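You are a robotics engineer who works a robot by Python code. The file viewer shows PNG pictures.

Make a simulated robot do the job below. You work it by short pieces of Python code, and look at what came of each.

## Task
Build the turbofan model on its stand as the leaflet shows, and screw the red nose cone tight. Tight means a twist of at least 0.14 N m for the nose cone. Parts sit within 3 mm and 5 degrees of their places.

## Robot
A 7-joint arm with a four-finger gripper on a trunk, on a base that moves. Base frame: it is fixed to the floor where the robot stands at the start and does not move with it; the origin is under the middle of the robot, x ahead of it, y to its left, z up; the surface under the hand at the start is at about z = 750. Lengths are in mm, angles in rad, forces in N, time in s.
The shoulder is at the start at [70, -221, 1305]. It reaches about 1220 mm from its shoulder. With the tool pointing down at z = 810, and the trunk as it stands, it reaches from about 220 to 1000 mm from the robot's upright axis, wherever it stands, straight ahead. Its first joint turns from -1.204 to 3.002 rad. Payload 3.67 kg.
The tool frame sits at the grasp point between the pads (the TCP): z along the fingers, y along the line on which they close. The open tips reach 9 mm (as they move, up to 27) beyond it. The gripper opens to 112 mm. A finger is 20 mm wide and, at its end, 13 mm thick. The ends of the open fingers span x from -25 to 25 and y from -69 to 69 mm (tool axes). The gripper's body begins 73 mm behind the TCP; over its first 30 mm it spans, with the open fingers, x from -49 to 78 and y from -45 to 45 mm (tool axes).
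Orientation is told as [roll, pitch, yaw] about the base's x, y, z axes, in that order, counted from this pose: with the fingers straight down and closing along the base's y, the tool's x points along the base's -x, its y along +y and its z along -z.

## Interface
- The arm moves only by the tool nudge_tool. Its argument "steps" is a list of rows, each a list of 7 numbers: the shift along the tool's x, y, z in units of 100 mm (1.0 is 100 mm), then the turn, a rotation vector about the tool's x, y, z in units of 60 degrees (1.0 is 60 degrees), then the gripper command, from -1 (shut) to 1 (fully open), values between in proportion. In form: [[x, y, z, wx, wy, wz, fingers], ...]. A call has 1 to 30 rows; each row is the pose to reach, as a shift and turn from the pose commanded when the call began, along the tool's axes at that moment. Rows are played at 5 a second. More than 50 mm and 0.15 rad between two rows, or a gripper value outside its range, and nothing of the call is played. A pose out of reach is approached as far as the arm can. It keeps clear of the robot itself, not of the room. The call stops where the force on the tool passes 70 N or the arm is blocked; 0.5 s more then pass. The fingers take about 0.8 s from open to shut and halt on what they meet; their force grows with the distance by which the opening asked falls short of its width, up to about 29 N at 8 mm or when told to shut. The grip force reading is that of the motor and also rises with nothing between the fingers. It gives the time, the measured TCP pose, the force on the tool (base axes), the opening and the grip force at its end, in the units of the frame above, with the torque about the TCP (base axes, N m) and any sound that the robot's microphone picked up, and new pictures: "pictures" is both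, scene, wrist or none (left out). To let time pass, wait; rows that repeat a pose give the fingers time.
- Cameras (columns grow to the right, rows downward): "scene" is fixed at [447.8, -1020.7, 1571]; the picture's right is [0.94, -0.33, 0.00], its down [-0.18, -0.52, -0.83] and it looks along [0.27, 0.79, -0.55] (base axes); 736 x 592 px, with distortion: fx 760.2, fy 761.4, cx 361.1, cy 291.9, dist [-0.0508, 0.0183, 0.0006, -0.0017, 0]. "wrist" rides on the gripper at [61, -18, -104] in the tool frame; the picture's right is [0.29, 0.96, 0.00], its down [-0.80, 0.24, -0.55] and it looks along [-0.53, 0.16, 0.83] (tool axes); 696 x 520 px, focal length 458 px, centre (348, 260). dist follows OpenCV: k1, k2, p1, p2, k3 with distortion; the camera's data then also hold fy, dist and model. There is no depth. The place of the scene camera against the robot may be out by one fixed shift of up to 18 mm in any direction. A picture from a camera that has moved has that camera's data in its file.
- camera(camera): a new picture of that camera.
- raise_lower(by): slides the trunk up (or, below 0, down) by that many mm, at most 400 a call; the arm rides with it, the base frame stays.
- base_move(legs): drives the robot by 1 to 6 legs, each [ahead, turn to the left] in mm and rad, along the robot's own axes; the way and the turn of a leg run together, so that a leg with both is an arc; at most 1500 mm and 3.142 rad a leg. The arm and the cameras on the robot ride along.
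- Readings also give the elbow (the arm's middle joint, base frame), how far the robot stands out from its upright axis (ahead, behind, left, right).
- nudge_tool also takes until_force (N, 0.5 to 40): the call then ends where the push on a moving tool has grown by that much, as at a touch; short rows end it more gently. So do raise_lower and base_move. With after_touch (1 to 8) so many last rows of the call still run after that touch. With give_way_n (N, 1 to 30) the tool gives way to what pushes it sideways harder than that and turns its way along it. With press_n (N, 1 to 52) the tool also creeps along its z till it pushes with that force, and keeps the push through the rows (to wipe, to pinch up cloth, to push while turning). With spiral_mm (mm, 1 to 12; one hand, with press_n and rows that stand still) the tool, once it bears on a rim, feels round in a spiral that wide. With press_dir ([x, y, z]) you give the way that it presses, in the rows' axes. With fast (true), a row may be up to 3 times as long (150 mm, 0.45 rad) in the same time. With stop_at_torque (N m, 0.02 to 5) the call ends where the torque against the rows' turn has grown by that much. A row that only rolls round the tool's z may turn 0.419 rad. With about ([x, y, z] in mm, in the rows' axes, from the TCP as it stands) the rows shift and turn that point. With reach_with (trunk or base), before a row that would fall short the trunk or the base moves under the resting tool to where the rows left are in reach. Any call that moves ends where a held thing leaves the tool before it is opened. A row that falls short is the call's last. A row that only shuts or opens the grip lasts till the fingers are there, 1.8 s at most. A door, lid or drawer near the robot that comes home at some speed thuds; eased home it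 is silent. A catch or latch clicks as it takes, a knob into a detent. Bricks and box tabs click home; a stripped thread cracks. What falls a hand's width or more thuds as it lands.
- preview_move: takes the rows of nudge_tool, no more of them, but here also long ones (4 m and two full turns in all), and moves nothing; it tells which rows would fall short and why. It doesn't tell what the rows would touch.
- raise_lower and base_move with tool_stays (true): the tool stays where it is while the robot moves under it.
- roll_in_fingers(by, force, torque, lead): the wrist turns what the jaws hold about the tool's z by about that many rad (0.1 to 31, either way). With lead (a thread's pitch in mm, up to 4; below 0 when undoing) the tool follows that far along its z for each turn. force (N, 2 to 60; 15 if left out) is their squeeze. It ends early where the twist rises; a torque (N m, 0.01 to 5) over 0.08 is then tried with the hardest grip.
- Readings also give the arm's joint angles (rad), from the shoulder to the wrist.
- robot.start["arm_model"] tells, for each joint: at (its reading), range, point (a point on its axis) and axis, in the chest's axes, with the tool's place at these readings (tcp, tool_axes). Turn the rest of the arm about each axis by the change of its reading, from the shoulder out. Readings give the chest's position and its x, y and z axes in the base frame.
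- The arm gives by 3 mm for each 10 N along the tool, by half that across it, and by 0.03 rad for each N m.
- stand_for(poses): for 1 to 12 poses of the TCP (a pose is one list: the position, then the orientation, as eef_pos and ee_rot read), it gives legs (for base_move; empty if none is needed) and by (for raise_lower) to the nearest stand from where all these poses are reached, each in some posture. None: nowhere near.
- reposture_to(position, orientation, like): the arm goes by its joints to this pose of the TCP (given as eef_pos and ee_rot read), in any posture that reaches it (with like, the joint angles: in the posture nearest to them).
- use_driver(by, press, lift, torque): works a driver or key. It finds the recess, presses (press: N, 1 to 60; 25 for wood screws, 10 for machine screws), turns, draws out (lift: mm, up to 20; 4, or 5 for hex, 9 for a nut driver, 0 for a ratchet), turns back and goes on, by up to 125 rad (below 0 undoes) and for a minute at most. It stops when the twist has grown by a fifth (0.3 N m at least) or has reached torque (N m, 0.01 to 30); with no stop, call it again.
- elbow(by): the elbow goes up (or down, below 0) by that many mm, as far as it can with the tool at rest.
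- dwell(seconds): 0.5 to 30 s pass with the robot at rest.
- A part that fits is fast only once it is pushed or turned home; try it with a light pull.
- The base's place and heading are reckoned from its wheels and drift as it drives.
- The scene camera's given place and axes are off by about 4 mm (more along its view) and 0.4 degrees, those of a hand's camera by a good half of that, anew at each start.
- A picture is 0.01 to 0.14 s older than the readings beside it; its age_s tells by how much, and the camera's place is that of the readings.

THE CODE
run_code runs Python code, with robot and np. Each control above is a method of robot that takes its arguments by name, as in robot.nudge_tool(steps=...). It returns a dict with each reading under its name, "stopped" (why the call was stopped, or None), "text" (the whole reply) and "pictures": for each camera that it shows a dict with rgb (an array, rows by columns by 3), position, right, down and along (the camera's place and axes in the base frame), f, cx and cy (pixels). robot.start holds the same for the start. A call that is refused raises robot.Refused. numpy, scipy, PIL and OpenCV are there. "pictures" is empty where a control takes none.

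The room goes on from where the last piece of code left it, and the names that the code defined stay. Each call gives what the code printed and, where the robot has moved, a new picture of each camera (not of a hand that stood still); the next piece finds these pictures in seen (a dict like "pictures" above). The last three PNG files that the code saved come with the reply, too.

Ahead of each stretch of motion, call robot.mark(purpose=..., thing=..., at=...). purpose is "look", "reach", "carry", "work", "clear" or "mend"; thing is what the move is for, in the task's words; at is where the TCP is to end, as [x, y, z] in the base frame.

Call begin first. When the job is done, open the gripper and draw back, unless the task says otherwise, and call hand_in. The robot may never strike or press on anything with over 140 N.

Request:
begin()

```text
The code runs in /workdir/runs/start0.
time: 0.0
eef_pos: [484.6, 444.2, 1089.9]
ee_rot: [0.0, -0.001, 0.001]
ft_force: [0.5, 0.6, 0.2]
ft_torque: [-0.02, -0.01, -0.02]
grip_width: 111.9
finger_force: 0.1
joint angles: [2.117, -0.41, 1.148, 1.494, -0.932, -1.045, 1.616]
elbow: [476.0, 13.9, 1534.4]
trunk travel left (down, up): [-753.0, 87.0]
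robot x, y, heading: [-2.0, 0.3, 0.001]
stands out: [572.0, 280.0, 522.0, 310.0]
chest position: [0.1, -1.8, 1303.9]
chest axes: [[1.0, 0.0, -0.0002], [0.0, 1.0, -0.0001], [0.0002, 0.0001, 1.0]]
at 0 s; pictures: scene, wrist
```

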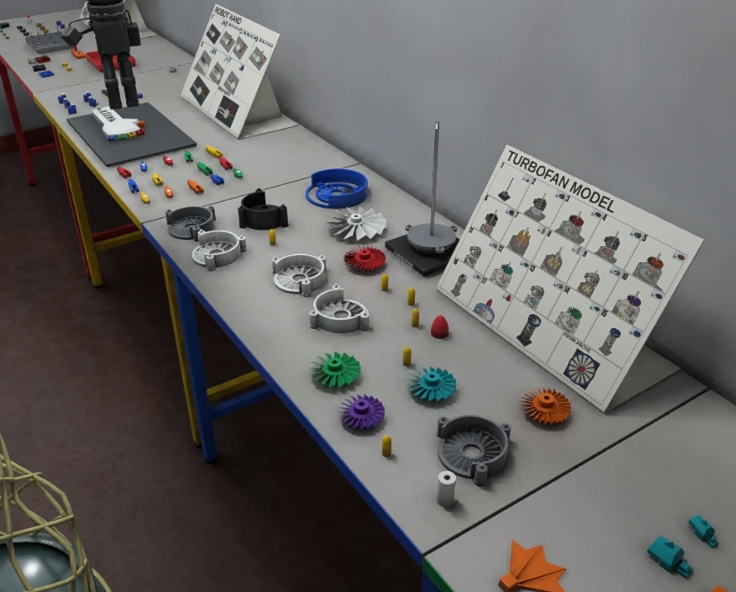

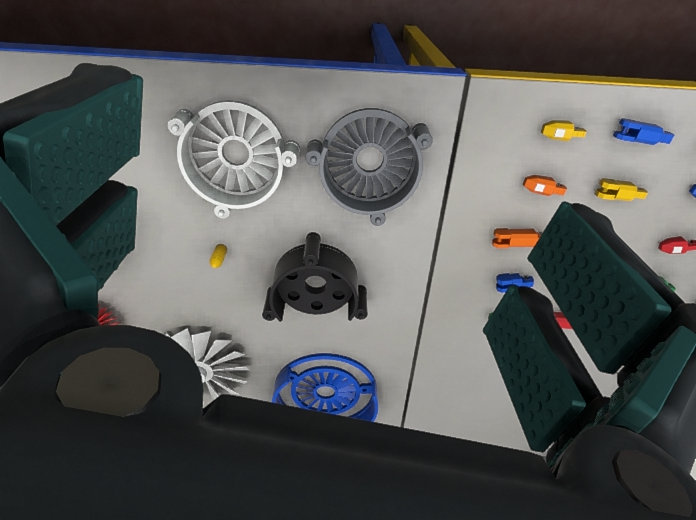

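```python
from PIL import Image
import cv2, os
print(robot.start.keys())
for k,v in robot.start.items():
    if k not in('pictures',): print(k, v)
for c,p in robot.start['pictures'].items():
    print(c,{k:v for k,v in p.items() if k!='rgb'})
sc=robot.start['pictures']['scene']['rgb']
def crop(rgb,x0,y0,x1,y1,s,name):
    im=Image.fromarray(rgb[y0:y1,x0:x1]).resize((int((x1-x0)*s),int((y1-y0)*s)),Image.LANCZOS); im.save(name)
crop(sc,420,130,720,420,4,'a.png')
crop(sc,150,150,470,350,4,'b.png')
crop(sc,290,300,600,520,4,'c.png')
print(os.getcwd())
```

```text
dict_keys(['stopped', 'text', 'time', 'eef_pos', 'ee_rot', 'ft_force', 'ft_torque', 'grip_width', 'finger_force', 'joint angles', 'elbow', 'trunk travel left (down, up)', 'robot x, y, heading', 'stands out', 'chest position', 'chest axes', 'pictures', 'arm_model'])
stopped None
text time: 0.0
eef_pos: [484.6, 444.2, 1089.9]
ee_rot: [0.0, -0.001, 0.001]
ft_force: [0.5, 0.6, 0.2]
ft_torque: [-0.02, -0.01, -0.02]
grip_width: 111.9
finger_force: 0.1
joint angles: [2.117, -0.41, 1.148, 1.494, -0.932, -1.045, 1.616]
elbow: [476.0, 13.9, 1534.4]
trunk travel left (down, up): [-753.0, 87.0]
robot x, y, heading: [-2.0, 0.3, 0.001]
stands out: [572.0, 280.0, 522.0, 310.0]
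chest position: [0.1, -1.8, 1303.9]
chest axes: [[1.0, 0.0, -0.0002], [0.0, 1.0, -0.0001], [0.0002, 0.0001, 1.0]]
time 0.0
eef_pos [484.6, 444.2, 1089.9]
ee_rot [0.0, -0.001, 0.001]
ft_force [0.5, 0.6, 0.2]
ft_torque [-0.02, -0.01, -0.02]
grip_width 111.9
finger_force 0.1
joint angles [2.117, -0.41, 1.148, 1.494, -0.932, -1.045, 1.616]
elbow [476.0, 13.9, 1534.4]
trunk travel left (down, up) [-753.0, 87.0]
robot x, y, heading [-2.0, 0.3, 0.001]
stands out [572.0, 280.0, 522.0, 310.0]
chest position [0.1, -1.8, 1303.9]
chest axes [[1.0, 0.0, -0.0002], [0.0, 1.0, -0.0001], [0.0002, 0.0001, 1.0]]
arm_model {'at': [2.11761, -0.40998, 1.14895, 1.49418, -0.93235, -1.04598, 1.61548], 'range': [[-1.15192, 2.96706], [-0.40143, 2.56563], [-2.56563, 2.56563], [0.03491, 2.51327], [-2.86234, 2.86234], [-2.00713, 2.00713], [-3.00197, 3.00197]], 'point': [[69.8, -136.3, 0.1], [69.8, -221.6, 0.1], [192.0, -159.4, 74.5], [473.5, 16.3, 228.4], [496.6, 161.3, 170.5], [484.4, 443.6, 7.1], [484.5, 443.6, -47.9]], 'axis': [[0.0, -1.0, -0.0001], [0.5201, 0.0001, -0.8541], [0.7833, 0.3986, 0.4771], [-0.6139, 0.3754, 0.6944], [-0.0374, 0.8649, -0.5006], [0.999, 0.0439, 0.0013], [0.0013, 0.0006, -1.0]], 'slides': [False, False, False, False, False, False, False], 'tcp': [484.7, 443.7, -214.4], 'tool_axes': [[-1.0, 0.0009, -0.0013], [0.0009, 1.0, 0.0006], [0.0013, 0.0006, -1.0]]}
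scene {'position': array([  447.8, -1020.7,  1571. ]), 'right': array([ 0.945 , -0.3271,  0.    ]), 'down': array([-0.1801, -0.5203, -0.8347]), 'along': array([ 0.273 ,  0.7888, -0.5506]), 'f': 760.2, 'cx': 361.1, 'cy': 291.9, 'fy': 761.4, 'dist': array([-0.0508,  0.0183,  0.0006, -0.0017,  0.    ]), 'model': 'radial', 'age_s': 0.099}
wrist {'position': array([ 423. ,  424.6, 1194.3]), 'right': array([-2.877e-01,  9.577e-01,  6.000e-04]), 'down': array([0.7956, 0.2387, 0.5568]), 'along': array([ 0.5331,  0.1606, -0.8306]), 'f': 458.0, 'cx': 348.0, 'cy': 260.0, 'age_s': 0.05}
/workdir/runs/start0
at 0 s; pictures: a.png, b.png, c.png
```

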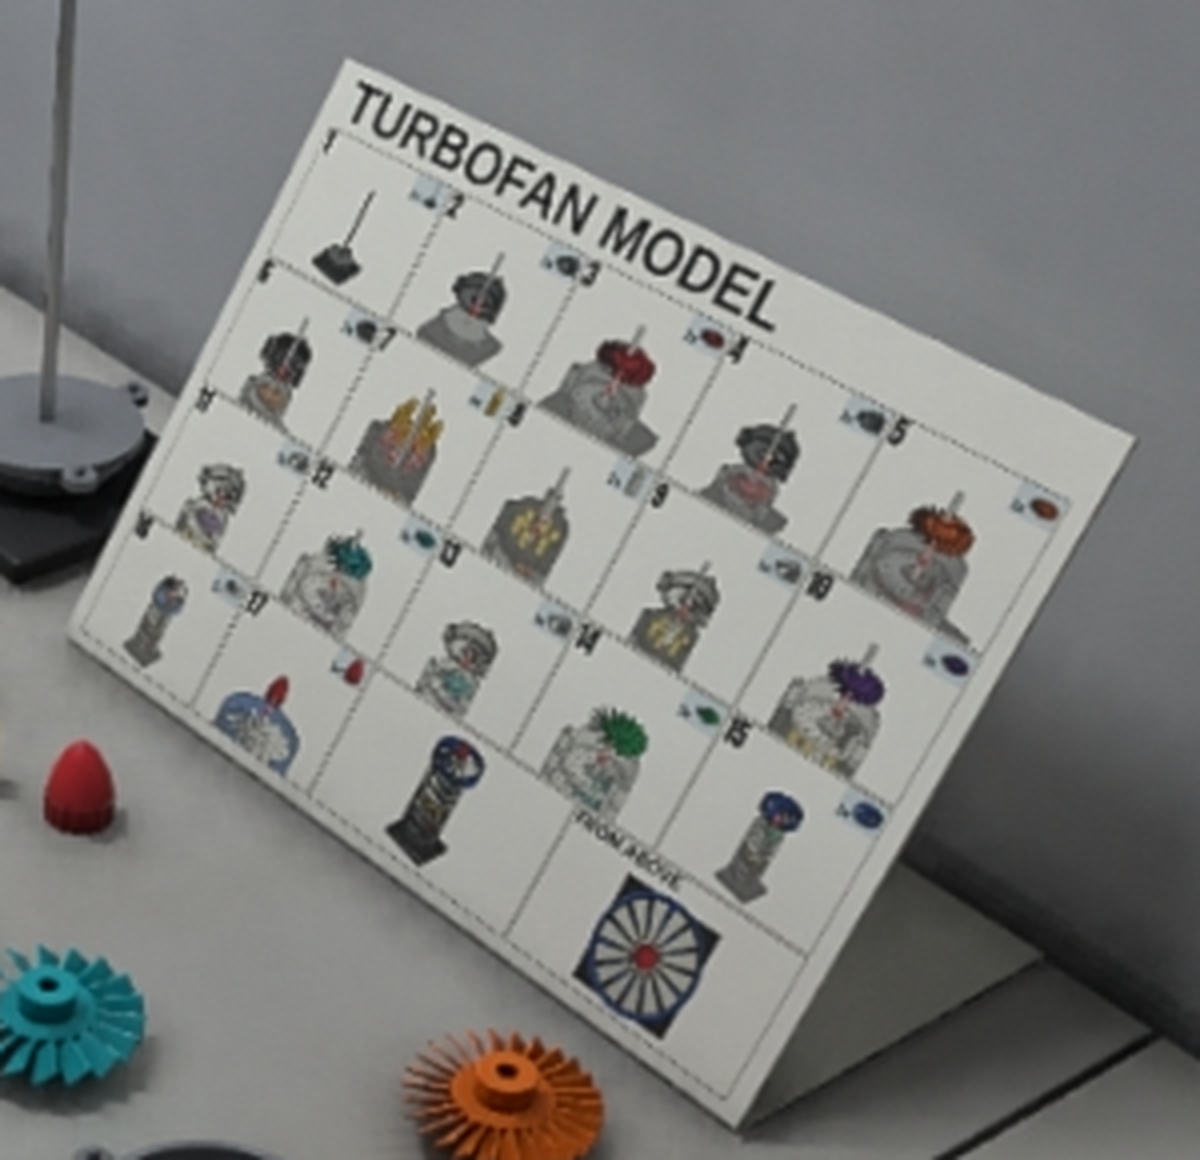

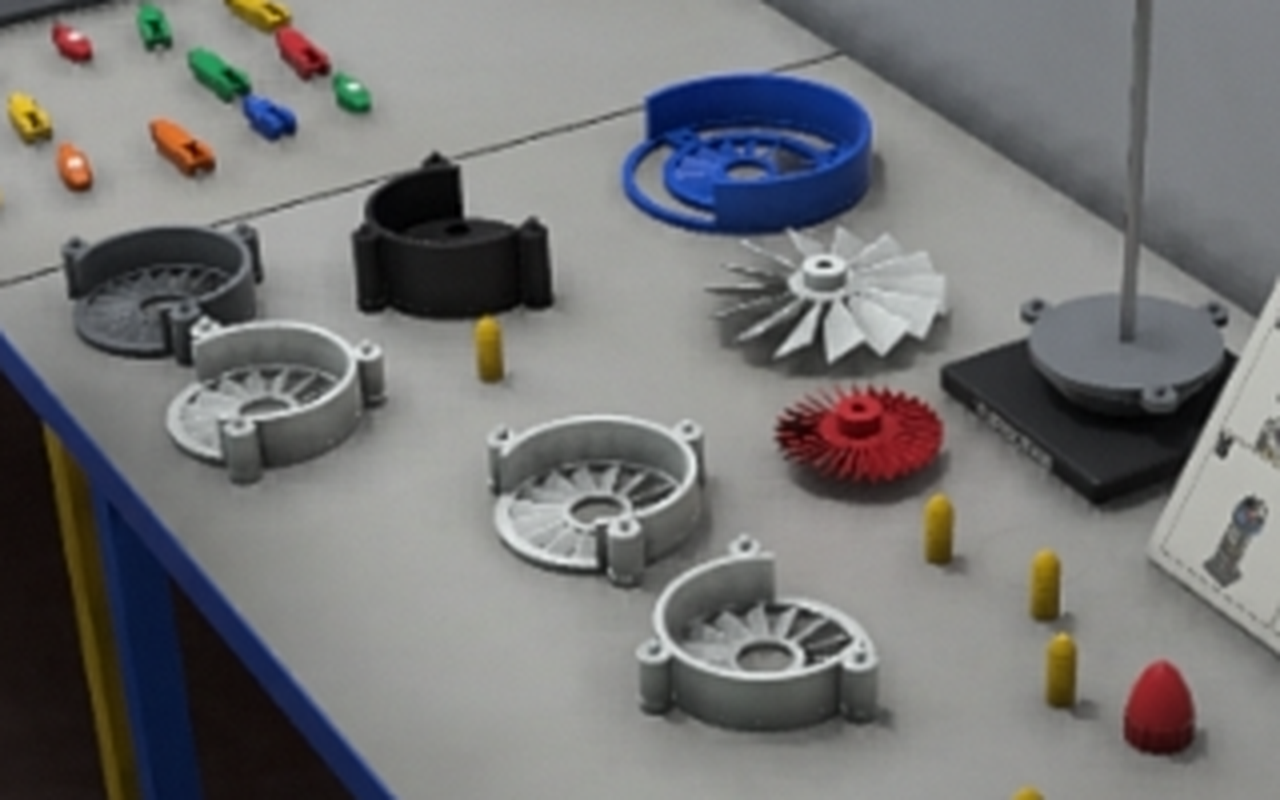

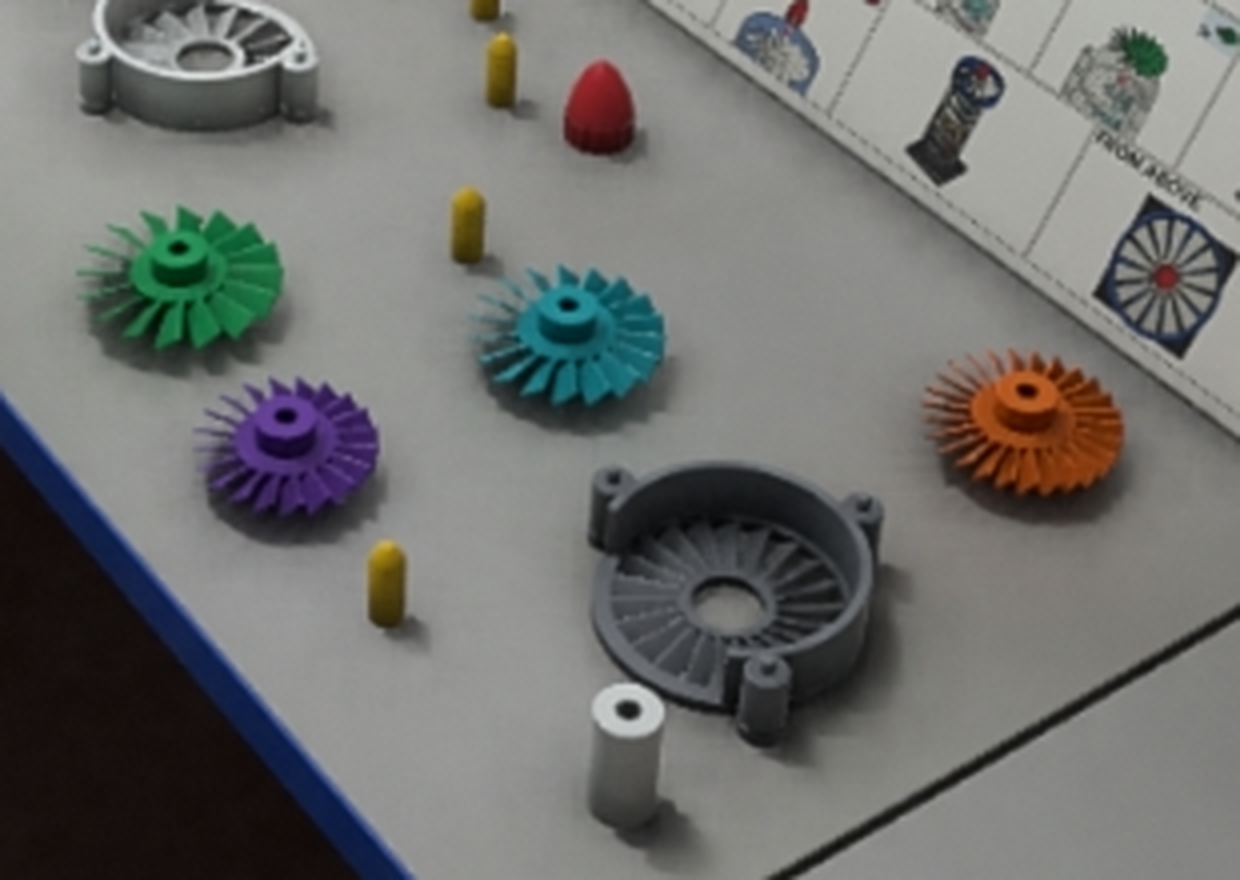

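```python
from scipy.spatial.transform import Rotation as Rot
np.set_printoptions(precision=2,suppress=True,linewidth=150)
def ray(cam,u,v):
    fy=cam.get('fy',cam['f'])
    if 'dist' in cam and cam['dist'] is not None:
        K=np.array([[cam['f'],0,cam['cx']],[0,fy,cam['cy']],[0,0,1]])
        x,y=cv2.undistortPoints(np.array([[[u,v]]],float),K,np.array(cam['dist'],float))[0,0]
    else:
        x=(u-cam['cx'])/cam['f']; y=(v-cam['cy'])/fy
    d=x*np.array(cam['right'])+y*np.array(cam['down'])+np.array(cam['along'])
    return np.array(cam['position'],float),d/np.linalg.norm(d)
def bp(cam,u,v,z):
    o,d=ray(cam,u,v); return o+d*(z-o[2])/d[2]
def proj(cam,P):
    P=np.atleast_2d(np.array(P,float))-np.array(cam['position'])
    M=np.array([cam['right'],cam['down'],cam['along']]).T
    c=np.linalg.solve(M,P.T).T
    x=c[:,0]/c[:,2]; y=c[:,1]/c[:,2]
    if 'dist' in cam and cam['dist'] is not None:
        k1,k2,p1,p2,k3=cam['dist']; r2=x*x+y*y; f=1+k1*r2+k2*r2*r2+k3*r2**3
        x,y=x*f+2*p1*x*y+p2*(r2+2*x*x), y*f+p1*(r2+2*y*y)+2*p2*x*y
    return np.stack([cam['cx']+cam['f']*x,cam['cy']+cam.get('fy',cam['f'])*y],1)
def tri(obs):
    A=np.zeros((3,3));b=np.zeros(3)
    for cam,u,v in obs:
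        o,d=ray(cam,u,v);M=np.eye(3)-np.outer(d,d);A+=M;b+=M@o
    P=np.linalg.solve(A,b)
    return P,[float(np.linalg.norm(np.cross(P-ray(c,u,v)[0],ray(c,u,v)[1]))) for c,u,v in obs]
S0=robot.start['pictures']['scene'];W0=robot.start['pictures']['wrist']
pts={'greyA':(191,226.5,755),'silvA':(216.5,251.5,755),'black':(264,207,775),'blue':(336,192,755),'fan':(356,216,780),'red':(364.5,251.5,775),'silvB':(299.5,277,755),'silvC':(341.5,314,755),
'green':(334.5,362,775),'teal':(432,376,775),'purple':(361.5,404,775),'orange':(546.5,397.5,775),'greyB':(472,451,755),'sleeve':(446,502,750),'cone':(440,334,750),
'y1':(272.5,244,750),'y2':(384.5,289.5,750),'y3':(411,304,750),'y4':(415,325.5,750),'y5':(407,364,750),'y6':(386.5,455,750),'shaftbase':(432,234.5,790),
'leafBL':(437,290,750),'leafBR':(605,413,750),'tableFR':(421,555,750),'tableFL':(143,224,750),'tableBL':(360,163,750)}
for k,(u,v,z) in pts.items(): print(k,bp(S0,u,v,z))
for k,(u,v,z) in {'greyA':(369,158,755),'silvA':(235,152,755),'black':(315,283,775),'blue':(326,391,755),'tableFL':(466,70,750)}.items(): print('w',k,bp(W0,u,v,z))
print(tri([(S0,143,224),(W0,466,70)]))
print(tri([(S0,191,226.5),(W0,369,158)]))
print(tri([(S0,264,207),(W0,315,283)]))
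crop(W0['rgb'],150,80,450,430,4,'a.png')
```

```text
greyA [578.51 525.21 755.  ]
silvA [613.24 395.75 755.  ]
black [747.67 525.87 775.  ]
blue [939.01 585.4  755.  ]
fan [929.57 405.95 780.  ]
red [898.69 260.56 775.  ]
silvB [753.2  240.11 755.  ]
silvC [793.34  89.58 755.  ]
green [731.15 -66.29 775.  ]
teal [ 870.46 -153.12  775.  ]
purple [ 739.68 -179.38  775.  ]
orange [1020.25 -261.36  775.  ]
greyB [ 868.05 -310.18  755.  ]
sleeve [ 793.51 -382.44  750.  ]
cone [944.74 -21.93 750.  ]
y1 [734.9  396.44 750.  ]
y2 [901.27 148.5  750.  ]
y3 [931.49  84.48 750.  ]
y4 [911.93  17.16 750.  ]
y5 [855.96 -82.31 750.  ]
y6 [ 747.12 -271.3   750.  ]
shaftbase [1048.22  256.72  790.  ]
leafBL [998.46 112.98 750.  ]
leafBR [1107.43 -301.15  750.  ]
tableFR [ 726.63 -452.38  750.  ]
tableFL [477.44 583.05 750.  ]
tableBL [1054.39  740.54  750.  ]
w greyA [580.72 494.25 755.  ]
w silvA [613.17 364.34 755.  ]
w black [733.18 478.71 775.  ]
w blue [929.77 544.26 755.  ]
w tableFL [476.97 553.66 750.  ]
(array([475.83, 548.68, 767.43]), [0.9807254878870633, 0.9807254878868997])
(array([575.1 , 491.58, 772.5 ]), [0.6219539596780622, 0.6219539596781886])
(array([731.43, 478.59, 792.94]), [9.381553206710523, 9.381553206710343])
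at 0 s; pictures: a.png
```

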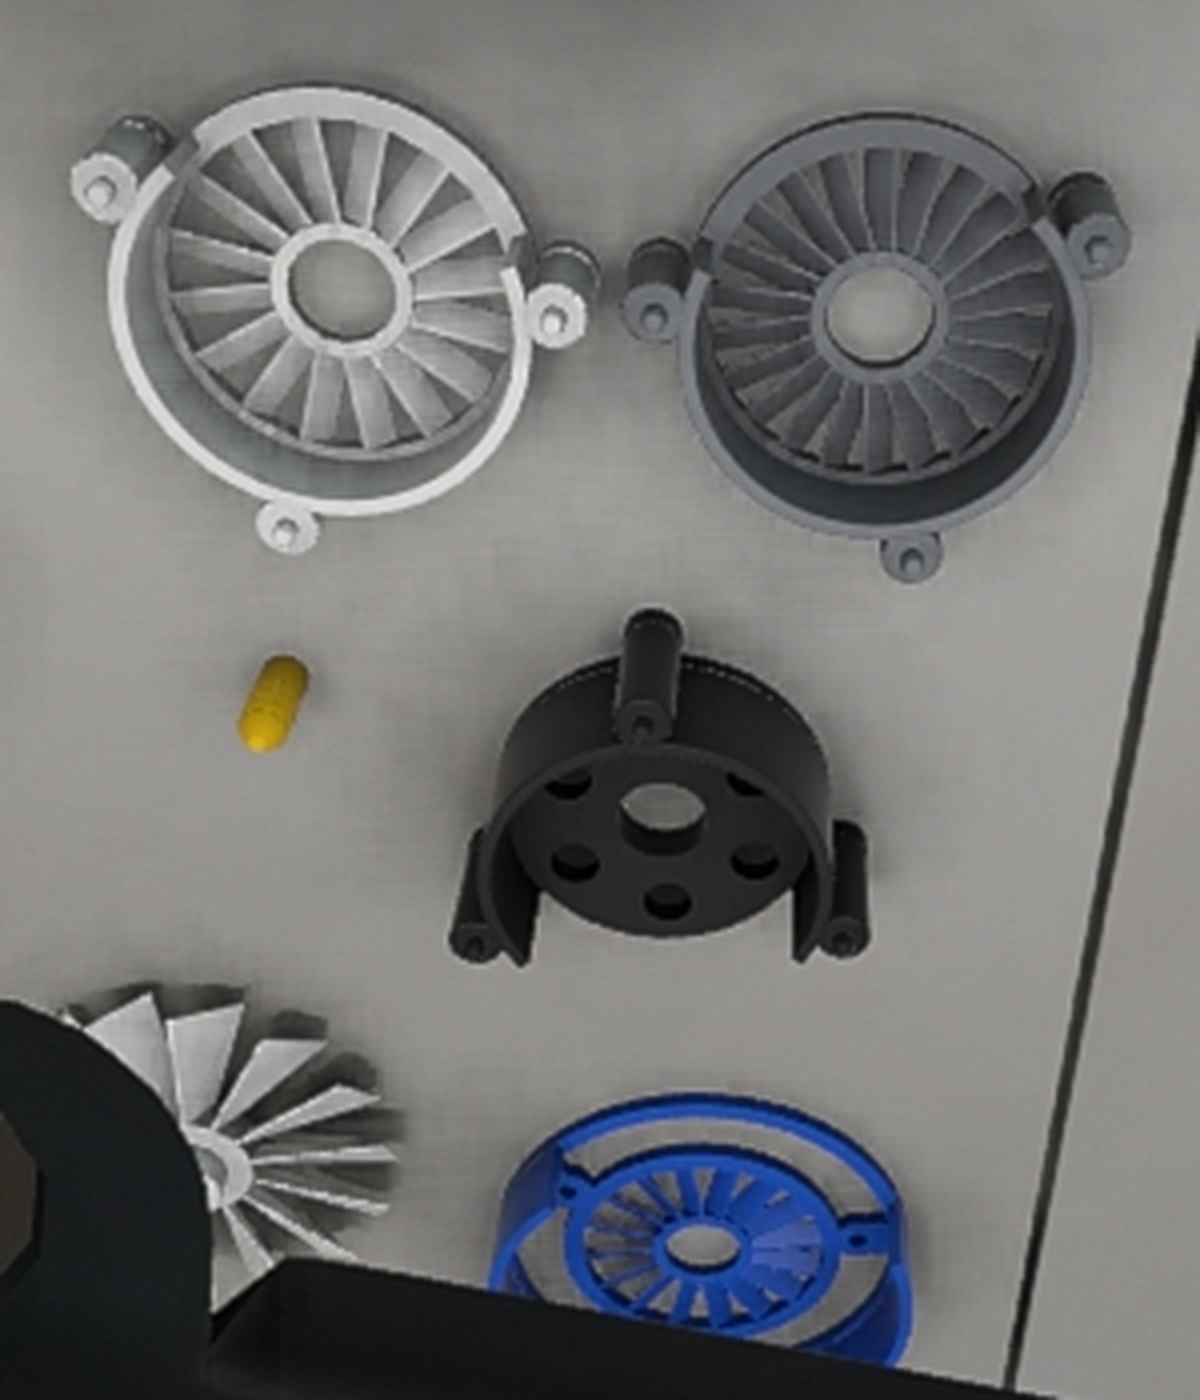

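```python
def c2(x,y,x0=150,y0=80,s=4): return (x0+(x+0.5)/s-0.5,y0+(y+0.5)/s-0.5)
def circ(P):
    P=np.array(P)[:,:2];A=np.c_[2*P,np.ones(len(P))];s=np.linalg.lstsq(A,(P**2).sum(1),rcond=None)[0]
    r=np.sqrt(s[2]+s[0]**2+s[1]**2);return s[:2],r,np.linalg.norm(P-s[:2],axis=1)-r
for name,L,c in (('silv',[(104,186),(554,315),(288,523)],(341,290)),('grey',[(655,312),(1098,245),(911,553)],(880,317)),('black',[(642,720),(476,939),(845,934)],(663,800))):
  for z in (775,780,785,790,800):
    P=[bp(W0,*c2(*p),z) for p in L];cc,r,_=circ(P)
    print(name,z,cc,round(r,1),[round(float(np.degrees(np.arctan2(p[1]-cc[1],p[0]-cc[0]))),1) for p in P],bp(W0,*c2(*c),756))
rim=[(108,300),(130,375),(200,455),(280,503),(360,517),(450,495),(505,440),(530,360),(518,270),(160,172)]
for z in (775,780,785): print(circ([bp(W0,*c2(*p),z) for p in rim]))
b=bp(S0,432,234.5,790)
for z in (1000,1030,1060,1090): print(z,bp(S0,437.3,122,z))
crop(sc,375,110,475,290,7,'a.png')
```

```text
silv 775 [614.45 363.73] 56.2 [-109.7, 108.9, -0.1] [612.91 364.37 756.  ]
silv 780 [612.16 364.46] 55.5 [-109.7, 108.9, -0.1] [612.91 364.37 756.  ]
silv 785 [609.88 365.18] 54.9 [-109.7, 108.9, -0.1] [612.91 364.37 756.  ]
silv 790 [607.6  365.91] 54.2 [-109.7, 108.9, -0.1] [612.91 364.37 756.  ]
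silv 800 [603.03 367.36] 52.8 [-109.7, 108.9, -0.1] [612.91 364.37 756.  ]
grey 775 [582.26 495.65] 56.1 [-83.6, 134.9, 25.4] [581.06 494.98 756.  ]
grey 780 [580.36 494.8 ] 55.4 [-83.6, 134.9, 25.4] [581.06 494.98 756.  ]
grey 785 [578.46 493.95] 54.8 [-83.6, 134.9, 25.4] [581.06 494.98 756.  ]
grey 790 [576.57 493.11] 54.1 [-83.6, 134.9, 25.4] [581.06 494.98 756.  ]
grey 800 [572.77 491.41] 52.8 [-83.6, 134.9, 25.4] [581.06 494.98 756.  ]
black 775 [759.21 483.9 ] 58.5 [-161.8, -52.9, 88.3] [742.27 480.34 756.  ]
black 780 [755.21 483.19] 57.8 [-161.8, -52.9, 88.3] [742.27 480.34 756.  ]
black 785 [751.2  482.48] 57.1 [-161.8, -52.9, 88.3] [742.27 480.34 756.  ]
black 790 [747.19 481.78] 56.4 [-161.8, -52.9, 88.3] [742.27 480.34 756.  ]
black 800 [739.17 480.36] 55.0 [-161.8, -52.9, 88.3] [742.27 480.34 756.  ]
(array([615.81, 364.68]), np.float64(50.18261854520319), array([ 0.91,  0.3 , -1.39, -0.36,  0.35,  0.96,  0.03, -0.62,  0.02, -0.24]))
(array([613.51, 365.39]), np.float64(49.584209070531244), array([ 0.9 ,  0.3 , -1.37, -0.36,  0.34,  0.95,  0.03, -0.61,  0.02, -0.24]))
(array([611.21, 366.11]), np.float64(48.98579959587577), array([ 0.88,  0.3 , -1.36, -0.36,  0.34,  0.94,  0.03, -0.6 ,  0.02, -0.23]))
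1000 [1089.25  349.18 1000.  ]
1030 [1055.55  277.2  1030.  ]
1060 [1021.85  205.23 1060.  ]
1090 [ 988.14  133.26 1090.  ]
at 0 s; pictures: a.png
```

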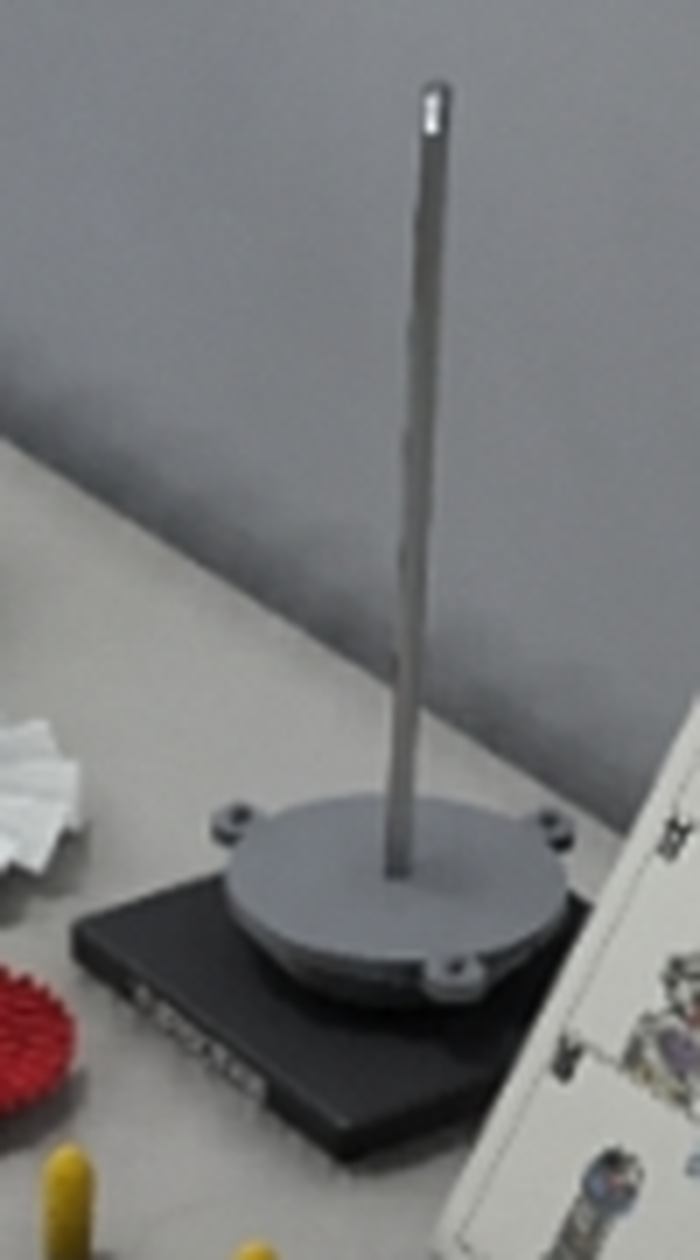

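```python
crop(sc,0,380,220,592,4,'a.png')
AM=robot.start['arm_model']
q0=np.array(AM['at']);rng=np.array(AM['range']);pt=np.array(AM['point']);ax=np.array(AM['axis']);ax=ax/np.linalg.norm(ax,axis=1)[:,None]
tcp0=np.array(AM['tcp']);Rt0=np.array(AM['tool_axes']).T
def fk(q):
    R=np.eye(3);t=np.zeros(3);P=[]
    for i in range(7):
        P.append(R@pt[i]+t)
        Ri=Rot.from_rotvec(ax[i]*(q[i]-q0[i])).as_matrix();ti=pt[i]-Ri@pt[i]
        t=R@ti+t;R=R@Ri
    return R@tcp0+t,R@Rt0,P
R0=np.diag([-1.,1,-1])
def rpy2R(r): return Rot.from_euler('xyz',r).as_matrix()@R0
def R2rpy(R): return Rot.from_matrix(R@R0.T).as_euler('xyz')
print(fk(np.zeros(7)))
print(robot.stand_for(poses=[[1048,230,800,0,0,0.244],[1048,230,1100,0,0,0.244],[930,545,790,0,0,0.244],[581,495,790,0,0,0.244],[793,-405,790,0,0,0.244],[1020,-290,790,0,0,0.244]]))
import inspect
print([m for m in dir(robot) if not m.startswith('_')])
```

```text
(array([   70.03,  -221.44, -1221.3 ]), array([[-1.,  0.,  0.],
       [ 0.,  1.,  0.],
       [-0.,  0., -1.]]), [array([  69.8, -136.3,    0.1]), array([  69.81, -221.6 ,    0.09]), array([  69.81, -221.56, -155.92]), array([  33.28, -221.51, -519.87]), array([  69.93, -221.45, -673.39]), array([  70.02, -221.43, -999.8 ]), array([   70.  ,  -221.45, -1054.8 ])])
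{'stopped': None, 'text': 'legs: [[0.0, 0.785], [424.3, 0.0], [0.0, -0.785]]\nby: 0.0', 'legs': [[0.0, 0.785], [424.3, 0.0], [0.0, -0.785]], 'by': 0.0, 'pictures': {}}
['Refused', 'start']
at 0 s; pictures: scene, wrist, a.png
```

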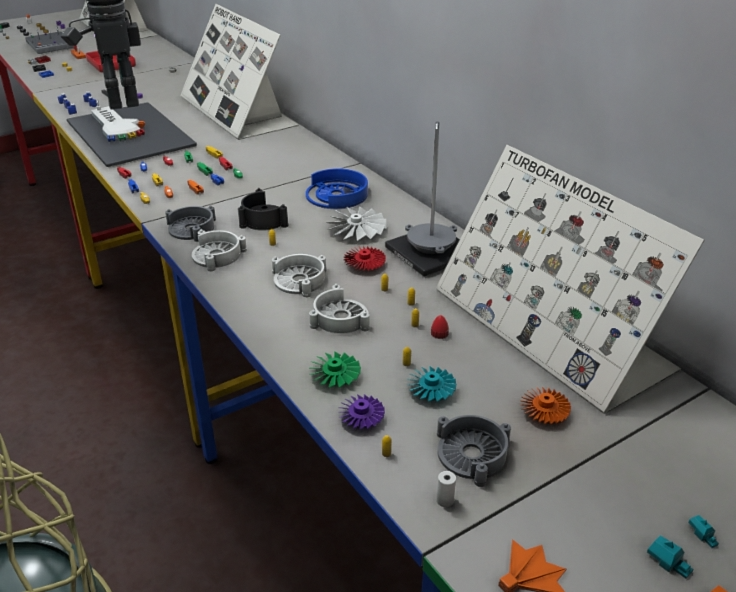

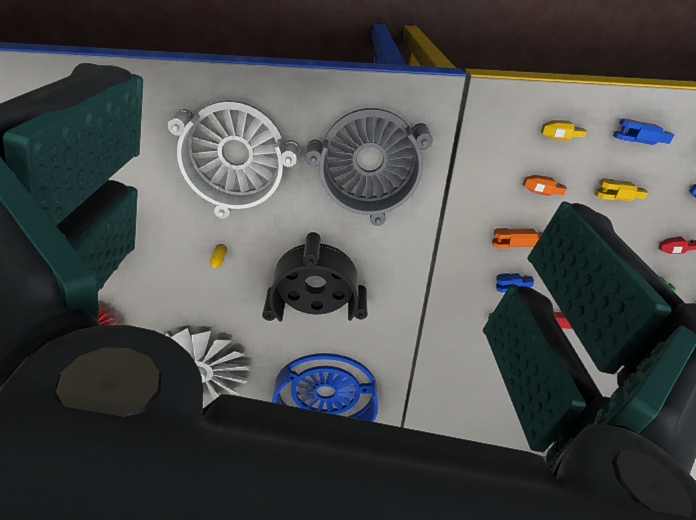

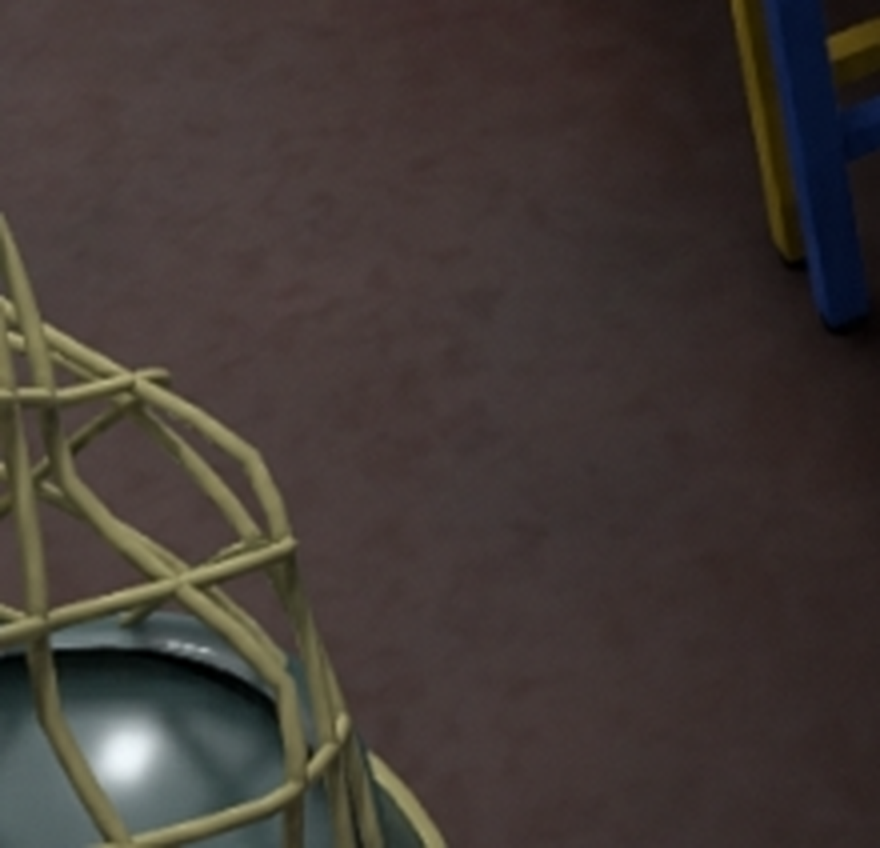

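```python
def ang(p,c): return round(float(np.degrees(np.arctan2(p[1]-c[1],p[0]-c[0]))),1)
L=[c2(*p,375,110,7) for p in [(236,817),(551,822),(456,968)]]
for z in (785,790,795,800):
    P=[bp(S0,*p,z) for p in L];cc,r,_=circ(P);print(z,cc,r,[ang(p,cc) for p in P])
for p in [(75,925),(345,1130),(225,877)]: print(bp(S0,*c2(*p,375,110,7),760))
for n,L in {'silvB':[(503,432),(688,427),(624,525)],'silvC':[(744,542),(654,650),(861,654)],'greyA':[(73,243),(246,228),(184,308)],'silvA':[(207,323),(369,346),(241,423)],'black':[(435,157),(365,227),(533,222)]}.items():
    P=[bp(S0,*c2(*p,150,150,4),780 if n!='black' else 798) for p in L];cc,r,_=circ(P);print(n,cc,round(r,1),[ang(p,cc) for p in P])
P=[bp(S0,*c2(*p,290,300,4),780) for p in [(612,476),(862,503),(766,665)]];cc,r,_=circ(P);print('greyB',cc,round(r,1),[ang(p,cc) for p in P])
# leaflet
BL=bp(S0,*c2(70,640,420,130,4),750);BR=bp(S0,*c2(738,1135,420,130,4),750);print(BL,BR,np.linalg.norm(BL-BR))
e=(BR-BL)/np.linalg.norm(BR-BL)
for B,p in((BL,(347,58)),(BR,(1136,438))):
    o,d=ray(S0,*c2(*p,420,130,4));t=((B-o)@e)/(d@e);print(o+t*d)
```

```text
785 [1051.62  266.47] 59.027088762271134 [124.6, 13.7, -96.9]
790 [1047.78  258.28] 58.65159837574623 [124.6, 13.7, -96.9]
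795 [1043.94  250.1 ] 58.276107989213365 [124.6, 13.7, -96.9]
800 [1040.1   241.91] 57.90061760269149 [124.6, 13.7, -96.9]
[963.25 309.32 760.  ]
[995.   172.08 760.  ]
[1018.25  322.34  760.  ]
silvB [752.35 242.33] 58.3 [127.5, 20.3, -91.0]
silvC [792.07  93.25] 58.2 [80.6, -164.9, -57.2]
greyA [579.43 532.36] 58.6 [137.4, 25.9, -85.6]
silvA [611.8  396.97] 58.9 [108.5, 1.9, -109.0]
black [744.46 519.45] 56.5 [87.0, -161.2, -49.8]
greyB [ 868.66 -307.05] 57.1 [116.7, 6.6, -104.3]
[999.24 114.13 750.  ] [1105.6  -301.43  750.  ] 428.95503203097223
[1140.83  150.37 1022.12]
[1249.36 -264.63 1020.87]
at 0 s; pictures: none, as the robot has not moved
```

```python
from scipy.optimize import least_squares
def ik(p,R,base,zc,qs,w=0.02):
    bx,by,bh=base;Rb=Rot.from_euler('z',bh).as_matrix()
    pl=Rb.T@(np.array(p,float)-[bx,by,zc]);Rl=Rb.T@R
    mid=rng.mean(1);half=(rng[:,1]-rng[:,0])/2
    def f(q):
        a,b,_=fk(q);return np.r_[(a-pl)/10,Rot.from_matrix(b@Rl.T).as_rotvec()*30,w*((q-mid)/half)**3]
    s=least_squares(f,np.clip(qs,rng[:,0]+1e-3,rng[:,1]-1e-3),bounds=(rng[:,0],rng[:,1]),max_nfev=60)
    return s.x,np.linalg.norm(s.fun[:6])
def Rty(yaw,tilt=0):
    # yaw: heading in which the fingers lean (camera on the rear side), tilt from vertical (deg)
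    return Rot.from_euler('z',yaw,degrees=True).as_matrix()@Rot.from_euler('y',-tilt,degrees=True).as_matrix()@R0
print(Rty(0,45))
def d2(a): return np.array([np.cos(np.radians(a)),np.sin(np.radians(a)),0])
ST=np.array([1044,225,0.])
poses={'stlug_lo':(ST+72*d2(124)+[0,0,820],Rty(-56)),'stlug_hi':(ST+72*d2(124)+[0,0,1090],Rty(-56)),'top':(ST+[0,0,1080],Rty(14)),'tilt':(ST+[0,0,840],Rty(14,45)),
'blue':(np.array([930,545,790])+72*d2(124),Rty(-56)),'greyA':(np.array([581,495,780])+72*d2(135),Rty(-45)),'greyB':(np.array([868,-335,780])+72*d2(117),Rty(-63)),
'black':(np.array([741,480,800])+72*d2(-52),Rty(128)),'silvC':(np.array([792,65,780])+72*d2(-57),Rty(123)),'purple':([740,-205,805],Rty(14,45)),'orange':([1020,-290,805],Rty(14,45)),'sleeve':([793,-405,805],Rty(14,45))}
qn=np.array([1.2,0.3,0.5,1.4,0,-0.8,0.3])
for base in [(243,60,0.244),(259,66,0.5),(215,165,0.244),(235,130,0.0),(225,140,0.5)]:
    print(base)
    for k,(p,R) in poses.items():
        q,e=ik(p,R,base,1304,qn);print('  ',k,q,round(e,2),round(float(np.min(np.minimum(q-rng[:,0],rng[:,1]-q))),2))
```

```text
[[-0.71  0.    0.71]
 [ 0.    1.    0.  ]
 [-0.71  0.   -0.71]]
(243, 60, 0.244)
   stlug_lo [ 1.81  0.02  0.57  1.41 -0.96 -0.7   2.18] 0.0 0.42
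   stlug_hi [ 2.11  0.18  0.79  1.55 -0.92 -1.01  2.17] 0.0 0.58
   top [ 1.95  0.38  1.    1.54 -1.17 -1.19  0.97] 0.0 0.78
   tilt [ 1.89 -0.    0.37  1.77  0.5   0.75 -0.55] 0.0 0.4
   blue [ 1.37 -0.35  1.11  0.76 -1.41 -1.17  2.34] 0.0 0.05
   greyA [ 1.39 -0.35  1.09  1.55  1.39  1.15 -0.13] 0.0 0.05
   greyB [ 2.05  0.48 -0.23  2.07  0.08  0.08  0.74] 0.0 0.45
   black [ 1.6  -0.04  0.96  1.58 -1.54 -0.96 -0.39] 0.0 0.36
   silvC [ 1.97  0.18  0.18  2.07 -1.96 -0.25 -0.03] 0.0 0.44
   purple [ 1.83  1.13  0.06  2.42 -0.46  1.13 -0.88] 0.0 0.09
   orange [ 2.    0.7  -0.14  1.91 -0.57  0.71 -0.18] 0.0 0.6
   sleeve [ 2.16  0.96 -0.53  2.16 -0.88  0.96 -0.27] 0.0 0.35
(259, 66, 0.5)
   stlug_lo [ 1.95  0.16  0.27  1.63 -0.78 -0.45  2.16] 0.0 0.56
   stlug_hi [ 2.21  0.5   0.66  1.77 -1.04 -0.99  2.32] 0.0 0.68
   top [ 1.95  0.78  1.04  1.76 -1.35 -1.28  1.12] 0.0 0.73
   tilt [ 1.97  0.05  0.09  1.94  0.35  0.79 -0.15] 0.0 0.46
   blue [ 1.69 -0.2   0.58  1.11 -0.83 -0.79  2.41] 0.0 0.2
   greyA [ 1.65 -0.27  0.87  1.7   1.56  0.85  0.09] 0.0 0.13
   greyB [ 2.17  0.78 -0.48  2.16 -0.18  0.17  0.89] 0.0 0.36
   black [ 1.78  0.1   0.7   1.77 -1.48 -0.7  -0.2 ] 0.0 0.5
   silvC [ 1.97  0.1  -0.18  2.21 -0.49  0.27 -1.34] 0.0 0.3
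   purple [ 2.11  1.32 -0.46  2.46 -0.66  1.25 -0.72] 0.0 0.06
   orange [ 2.23  1.01 -0.45  1.99 -0.66  0.77 -0.22] 0.0 0.52
   sleeve [ 2.22  1.11 -0.89  2.17 -0.99  1.19 -0.13] 0.0 0.34
(215, 165, 0.244)
   stlug_lo [ 1.86  0.14  0.47  1.49 -0.94 -0.62  2.07] 0.0 0.54
   stlug_hi [ 2.15  0.34  0.72  1.63 -0.96 -1.    2.09] 0.0 0.74
   top [ 1.95  0.56  1.    1.59 -1.24 -1.22  0.88] 0.0 0.79
   tilt [ 1.93  0.1   0.25  1.82  0.28  0.7  -0.41] 0.0 0.5
   blue [ 1.65 -0.29  0.67  1.09 -0.94 -0.84  2.31] 0.0 0.11
   greyA [ 1.53 -0.23  0.97  1.79  1.38  1.01 -0.02] 0.0 0.17
   greyB [ 2.09  0.63 -0.31  1.93 -0.22 -0.05  0.86] 0.0 0.58
   black [ 1.74  0.05  0.76  1.74 -1.5  -0.76 -0.4 ] 0.0 0.45
   silvC [ 1.99  0.06 -0.13  2.05 -0.98  0.12 -1.04] 0.0 0.46
   purple [ 2.17  1.13 -0.35  2.31 -0.66  0.94 -0.66] 0.0 0.21
   orange [ 2.05  1.23  0.17  1.75 -0.42  0.31 -0.83] 0.0 0.76
   sleeve [ 2.2   0.98 -0.65  1.97 -1.1   0.91 -0.01] 0.0 0.54
(235, 130, 0.0)
   stlug_lo [ 1.77 -0.13  0.63  1.32 -0.95 -0.75  2.04] 0.0 0.27
   stlug_hi [ 2.02  0.06  0.95  1.46 -1.   -1.1   2.09] 0.0 0.46
   top [ 1.93  0.17  1.02  1.43 -1.11 -1.18  0.82] 0.0 0.58
   tilt [ 1.87 -0.11  0.45  1.69  0.45  0.67 -0.65] 0.0 0.29
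   blue [ 1.11 -0.4   1.57  0.85 -2.02 -1.41  2.26] 1.27 0.0
   greyA [ 1.16 -0.36  1.2   1.63  1.17  1.39 -0.26] 0.0 0.05
   greyB [ 2.01  0.36 -0.09  1.91 -0.8  -0.09  1.53] 0.0 0.6
   black [ 1.47 -0.1   1.11  1.57 -1.69 -1.12 -0.51] 0.0 0.3
   silvC [ 1.91  0.22  0.38  1.97 -1.66 -0.43 -0.56] 0.0 0.54
   purple [ 1.86  0.98  0.14  2.32 -0.45  0.91 -0.9 ] 0.0 0.2
   orange [ 1.92  0.63  0.11  1.74 -0.63  0.49 -0.25] 0.0 0.77
   sleeve [ 2.22  1.13 -0.19  2.02 -0.87  0.5  -0.54] 0.0 0.49
(225, 140, 0.5)
   stlug_lo [ 1.96  0.27  0.23  1.65 -0.81 -0.45  2.07] 0.0 0.67
   stlug_hi [ 2.24  0.63  0.62  1.79 -1.08 -1.01  2.24] 0.0 0.72
   top [ 2.    0.89  0.98  1.75 -1.35 -1.28  1.01] 0.0 0.72
   tilt [ 1.98  0.2   0.03  1.95  0.2   0.78 -0.16] 0.0 0.56
   blue [ 1.74 -0.09  0.55  1.26 -0.88 -0.71  2.4 ] 0.0 0.32
   greyA [ 1.72 -0.18  0.79  1.86  1.47  0.76  0.17] 0.0 0.22
   greyB [ 2.26  0.88 -0.58  2.03 -0.34  0.04  0.93] 0.0 0.49
   black [ 1.84  0.19  0.59  1.86 -1.52 -0.62 -0.22] 0.0 0.59
   silvC [ 1.97  0.21 -0.3   2.17 -0.79  0.27 -1.18] 0.0 0.34
   purple [ 2.24  1.19 -0.7   2.35 -0.77  1.18 -0.47] 0.0 0.16
   orange [ 2.27  1.05 -0.54  1.85 -0.85  0.68 -0.03] 0.0 0.66
   sleeve [ 2.21  1.1  -0.95  2.01 -1.08  1.16  0.05] 0.0 0.5
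at 0 s; pictures: none, as the robot has not moved
```

```python
robot.mark(purpose="reach",thing="turbofan parts and stand",at=[499,744,1090])
r=robot.base_move(legs=[[0,0.75],[270,-0.35]])
print(r['text'])
```

```text
time: 5.4
eef_pos: [495.5, 743.7, 1091.6]
ee_rot: [0.001, -0.003, 0.402]
ft_force: [-1.0, 0.0, 0.9]
ft_torque: [0.0, -0.01, 0.03]
grip_width: 111.9
finger_force: 0.0
joint angles: [1.997, -0.367, 1.243, 1.494, -1.098, -1.155, 1.693]
elbow: [691.0, 339.1, 1489.1]
trunk travel left (down, up): [-753.0, 87.0]
robot x, y, heading: [228.6, 144.9, 0.401]
stands out: [592.0, 280.0, 523.0, 308.0]
chest position: [222.3, 145.5, 1305.0]
chest axes: [[0.9203, 0.3911, 0.0006], [-0.3911, 0.9203, -0.0003], [-0.0007, 0.0001, 1.0]]
at 5 s; pictures: scene, wrist
```

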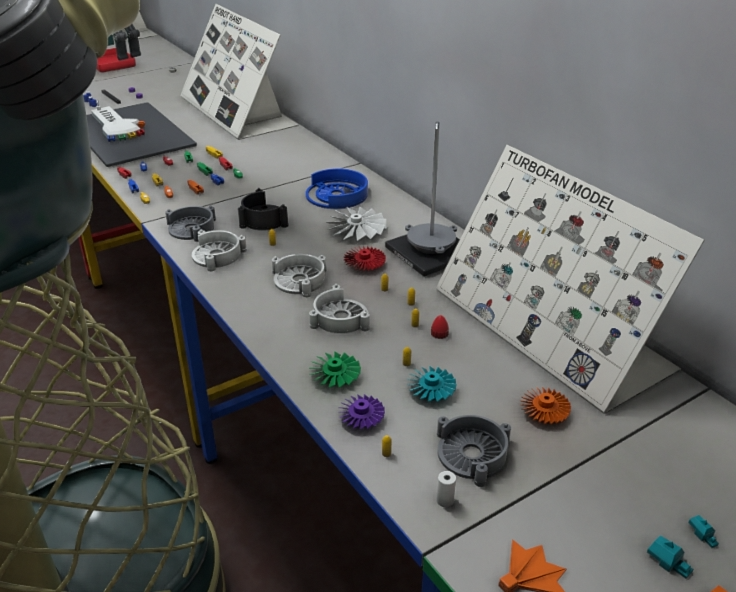

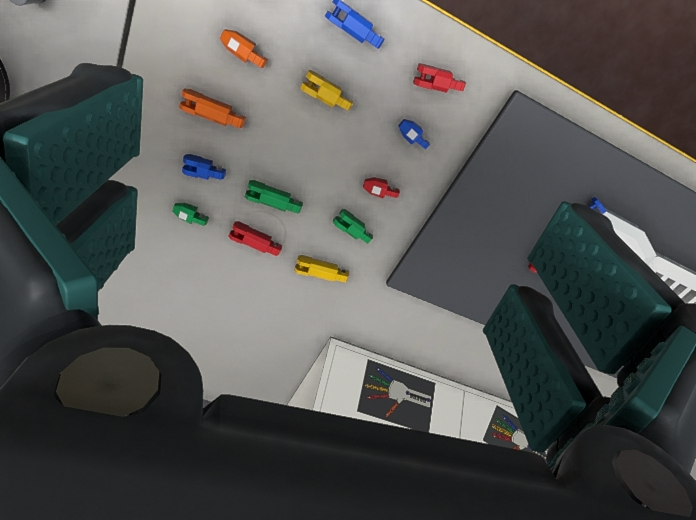

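```python
from scipy.spatial.transform import Slerp
from PIL import ImageDraw
ST8={'p':np.array(r['eef_pos']),'R':rpy2R(r['ee_rot']),'g':1.0,'last':r}
S1=seen['scene'];W1=seen['wrist']
p0=np.array(robot.start['eef_pos']);Rs=rpy2R(robot.start['ee_rot'])
im=Image.fromarray(sc[0:120,50:170]).resize((1080,1080),Image.LANCZOS);dr=ImageDraw.Draw(im)
off=np.array([0,30,0.])
for P,c in [([0,0,0],'red'),([0,0,-73],'lime'),([78,0,-103],'cyan'),([-49,0,-103],'cyan'),([61,-18,-104],'yellow'),([25,-69,9],'magenta'),([-25,-69,9],'magenta'),([25,69,9],'magenta'),([-25,69,9],'magenta'),([0,0,-166],'lime')]:
    u,v=proj(S0,p0+Rs@P+off)[0];x=(u-50+.5)*9;y=(v+.5)*9;dr.ellipse([x-4,y-4,x+4,y+4],outline=c,width=2)
im=im.point(lambda v:int(255*(v/255)**0.6));im.save('a.png')
Image.fromarray(W1['rgb']).resize((1392,1040),Image.LANCZOS).point(lambda v:int(255*(v/255)**0.6)).save('b.png')
```

```text
at 5 s; pictures: a.png, b.png
```

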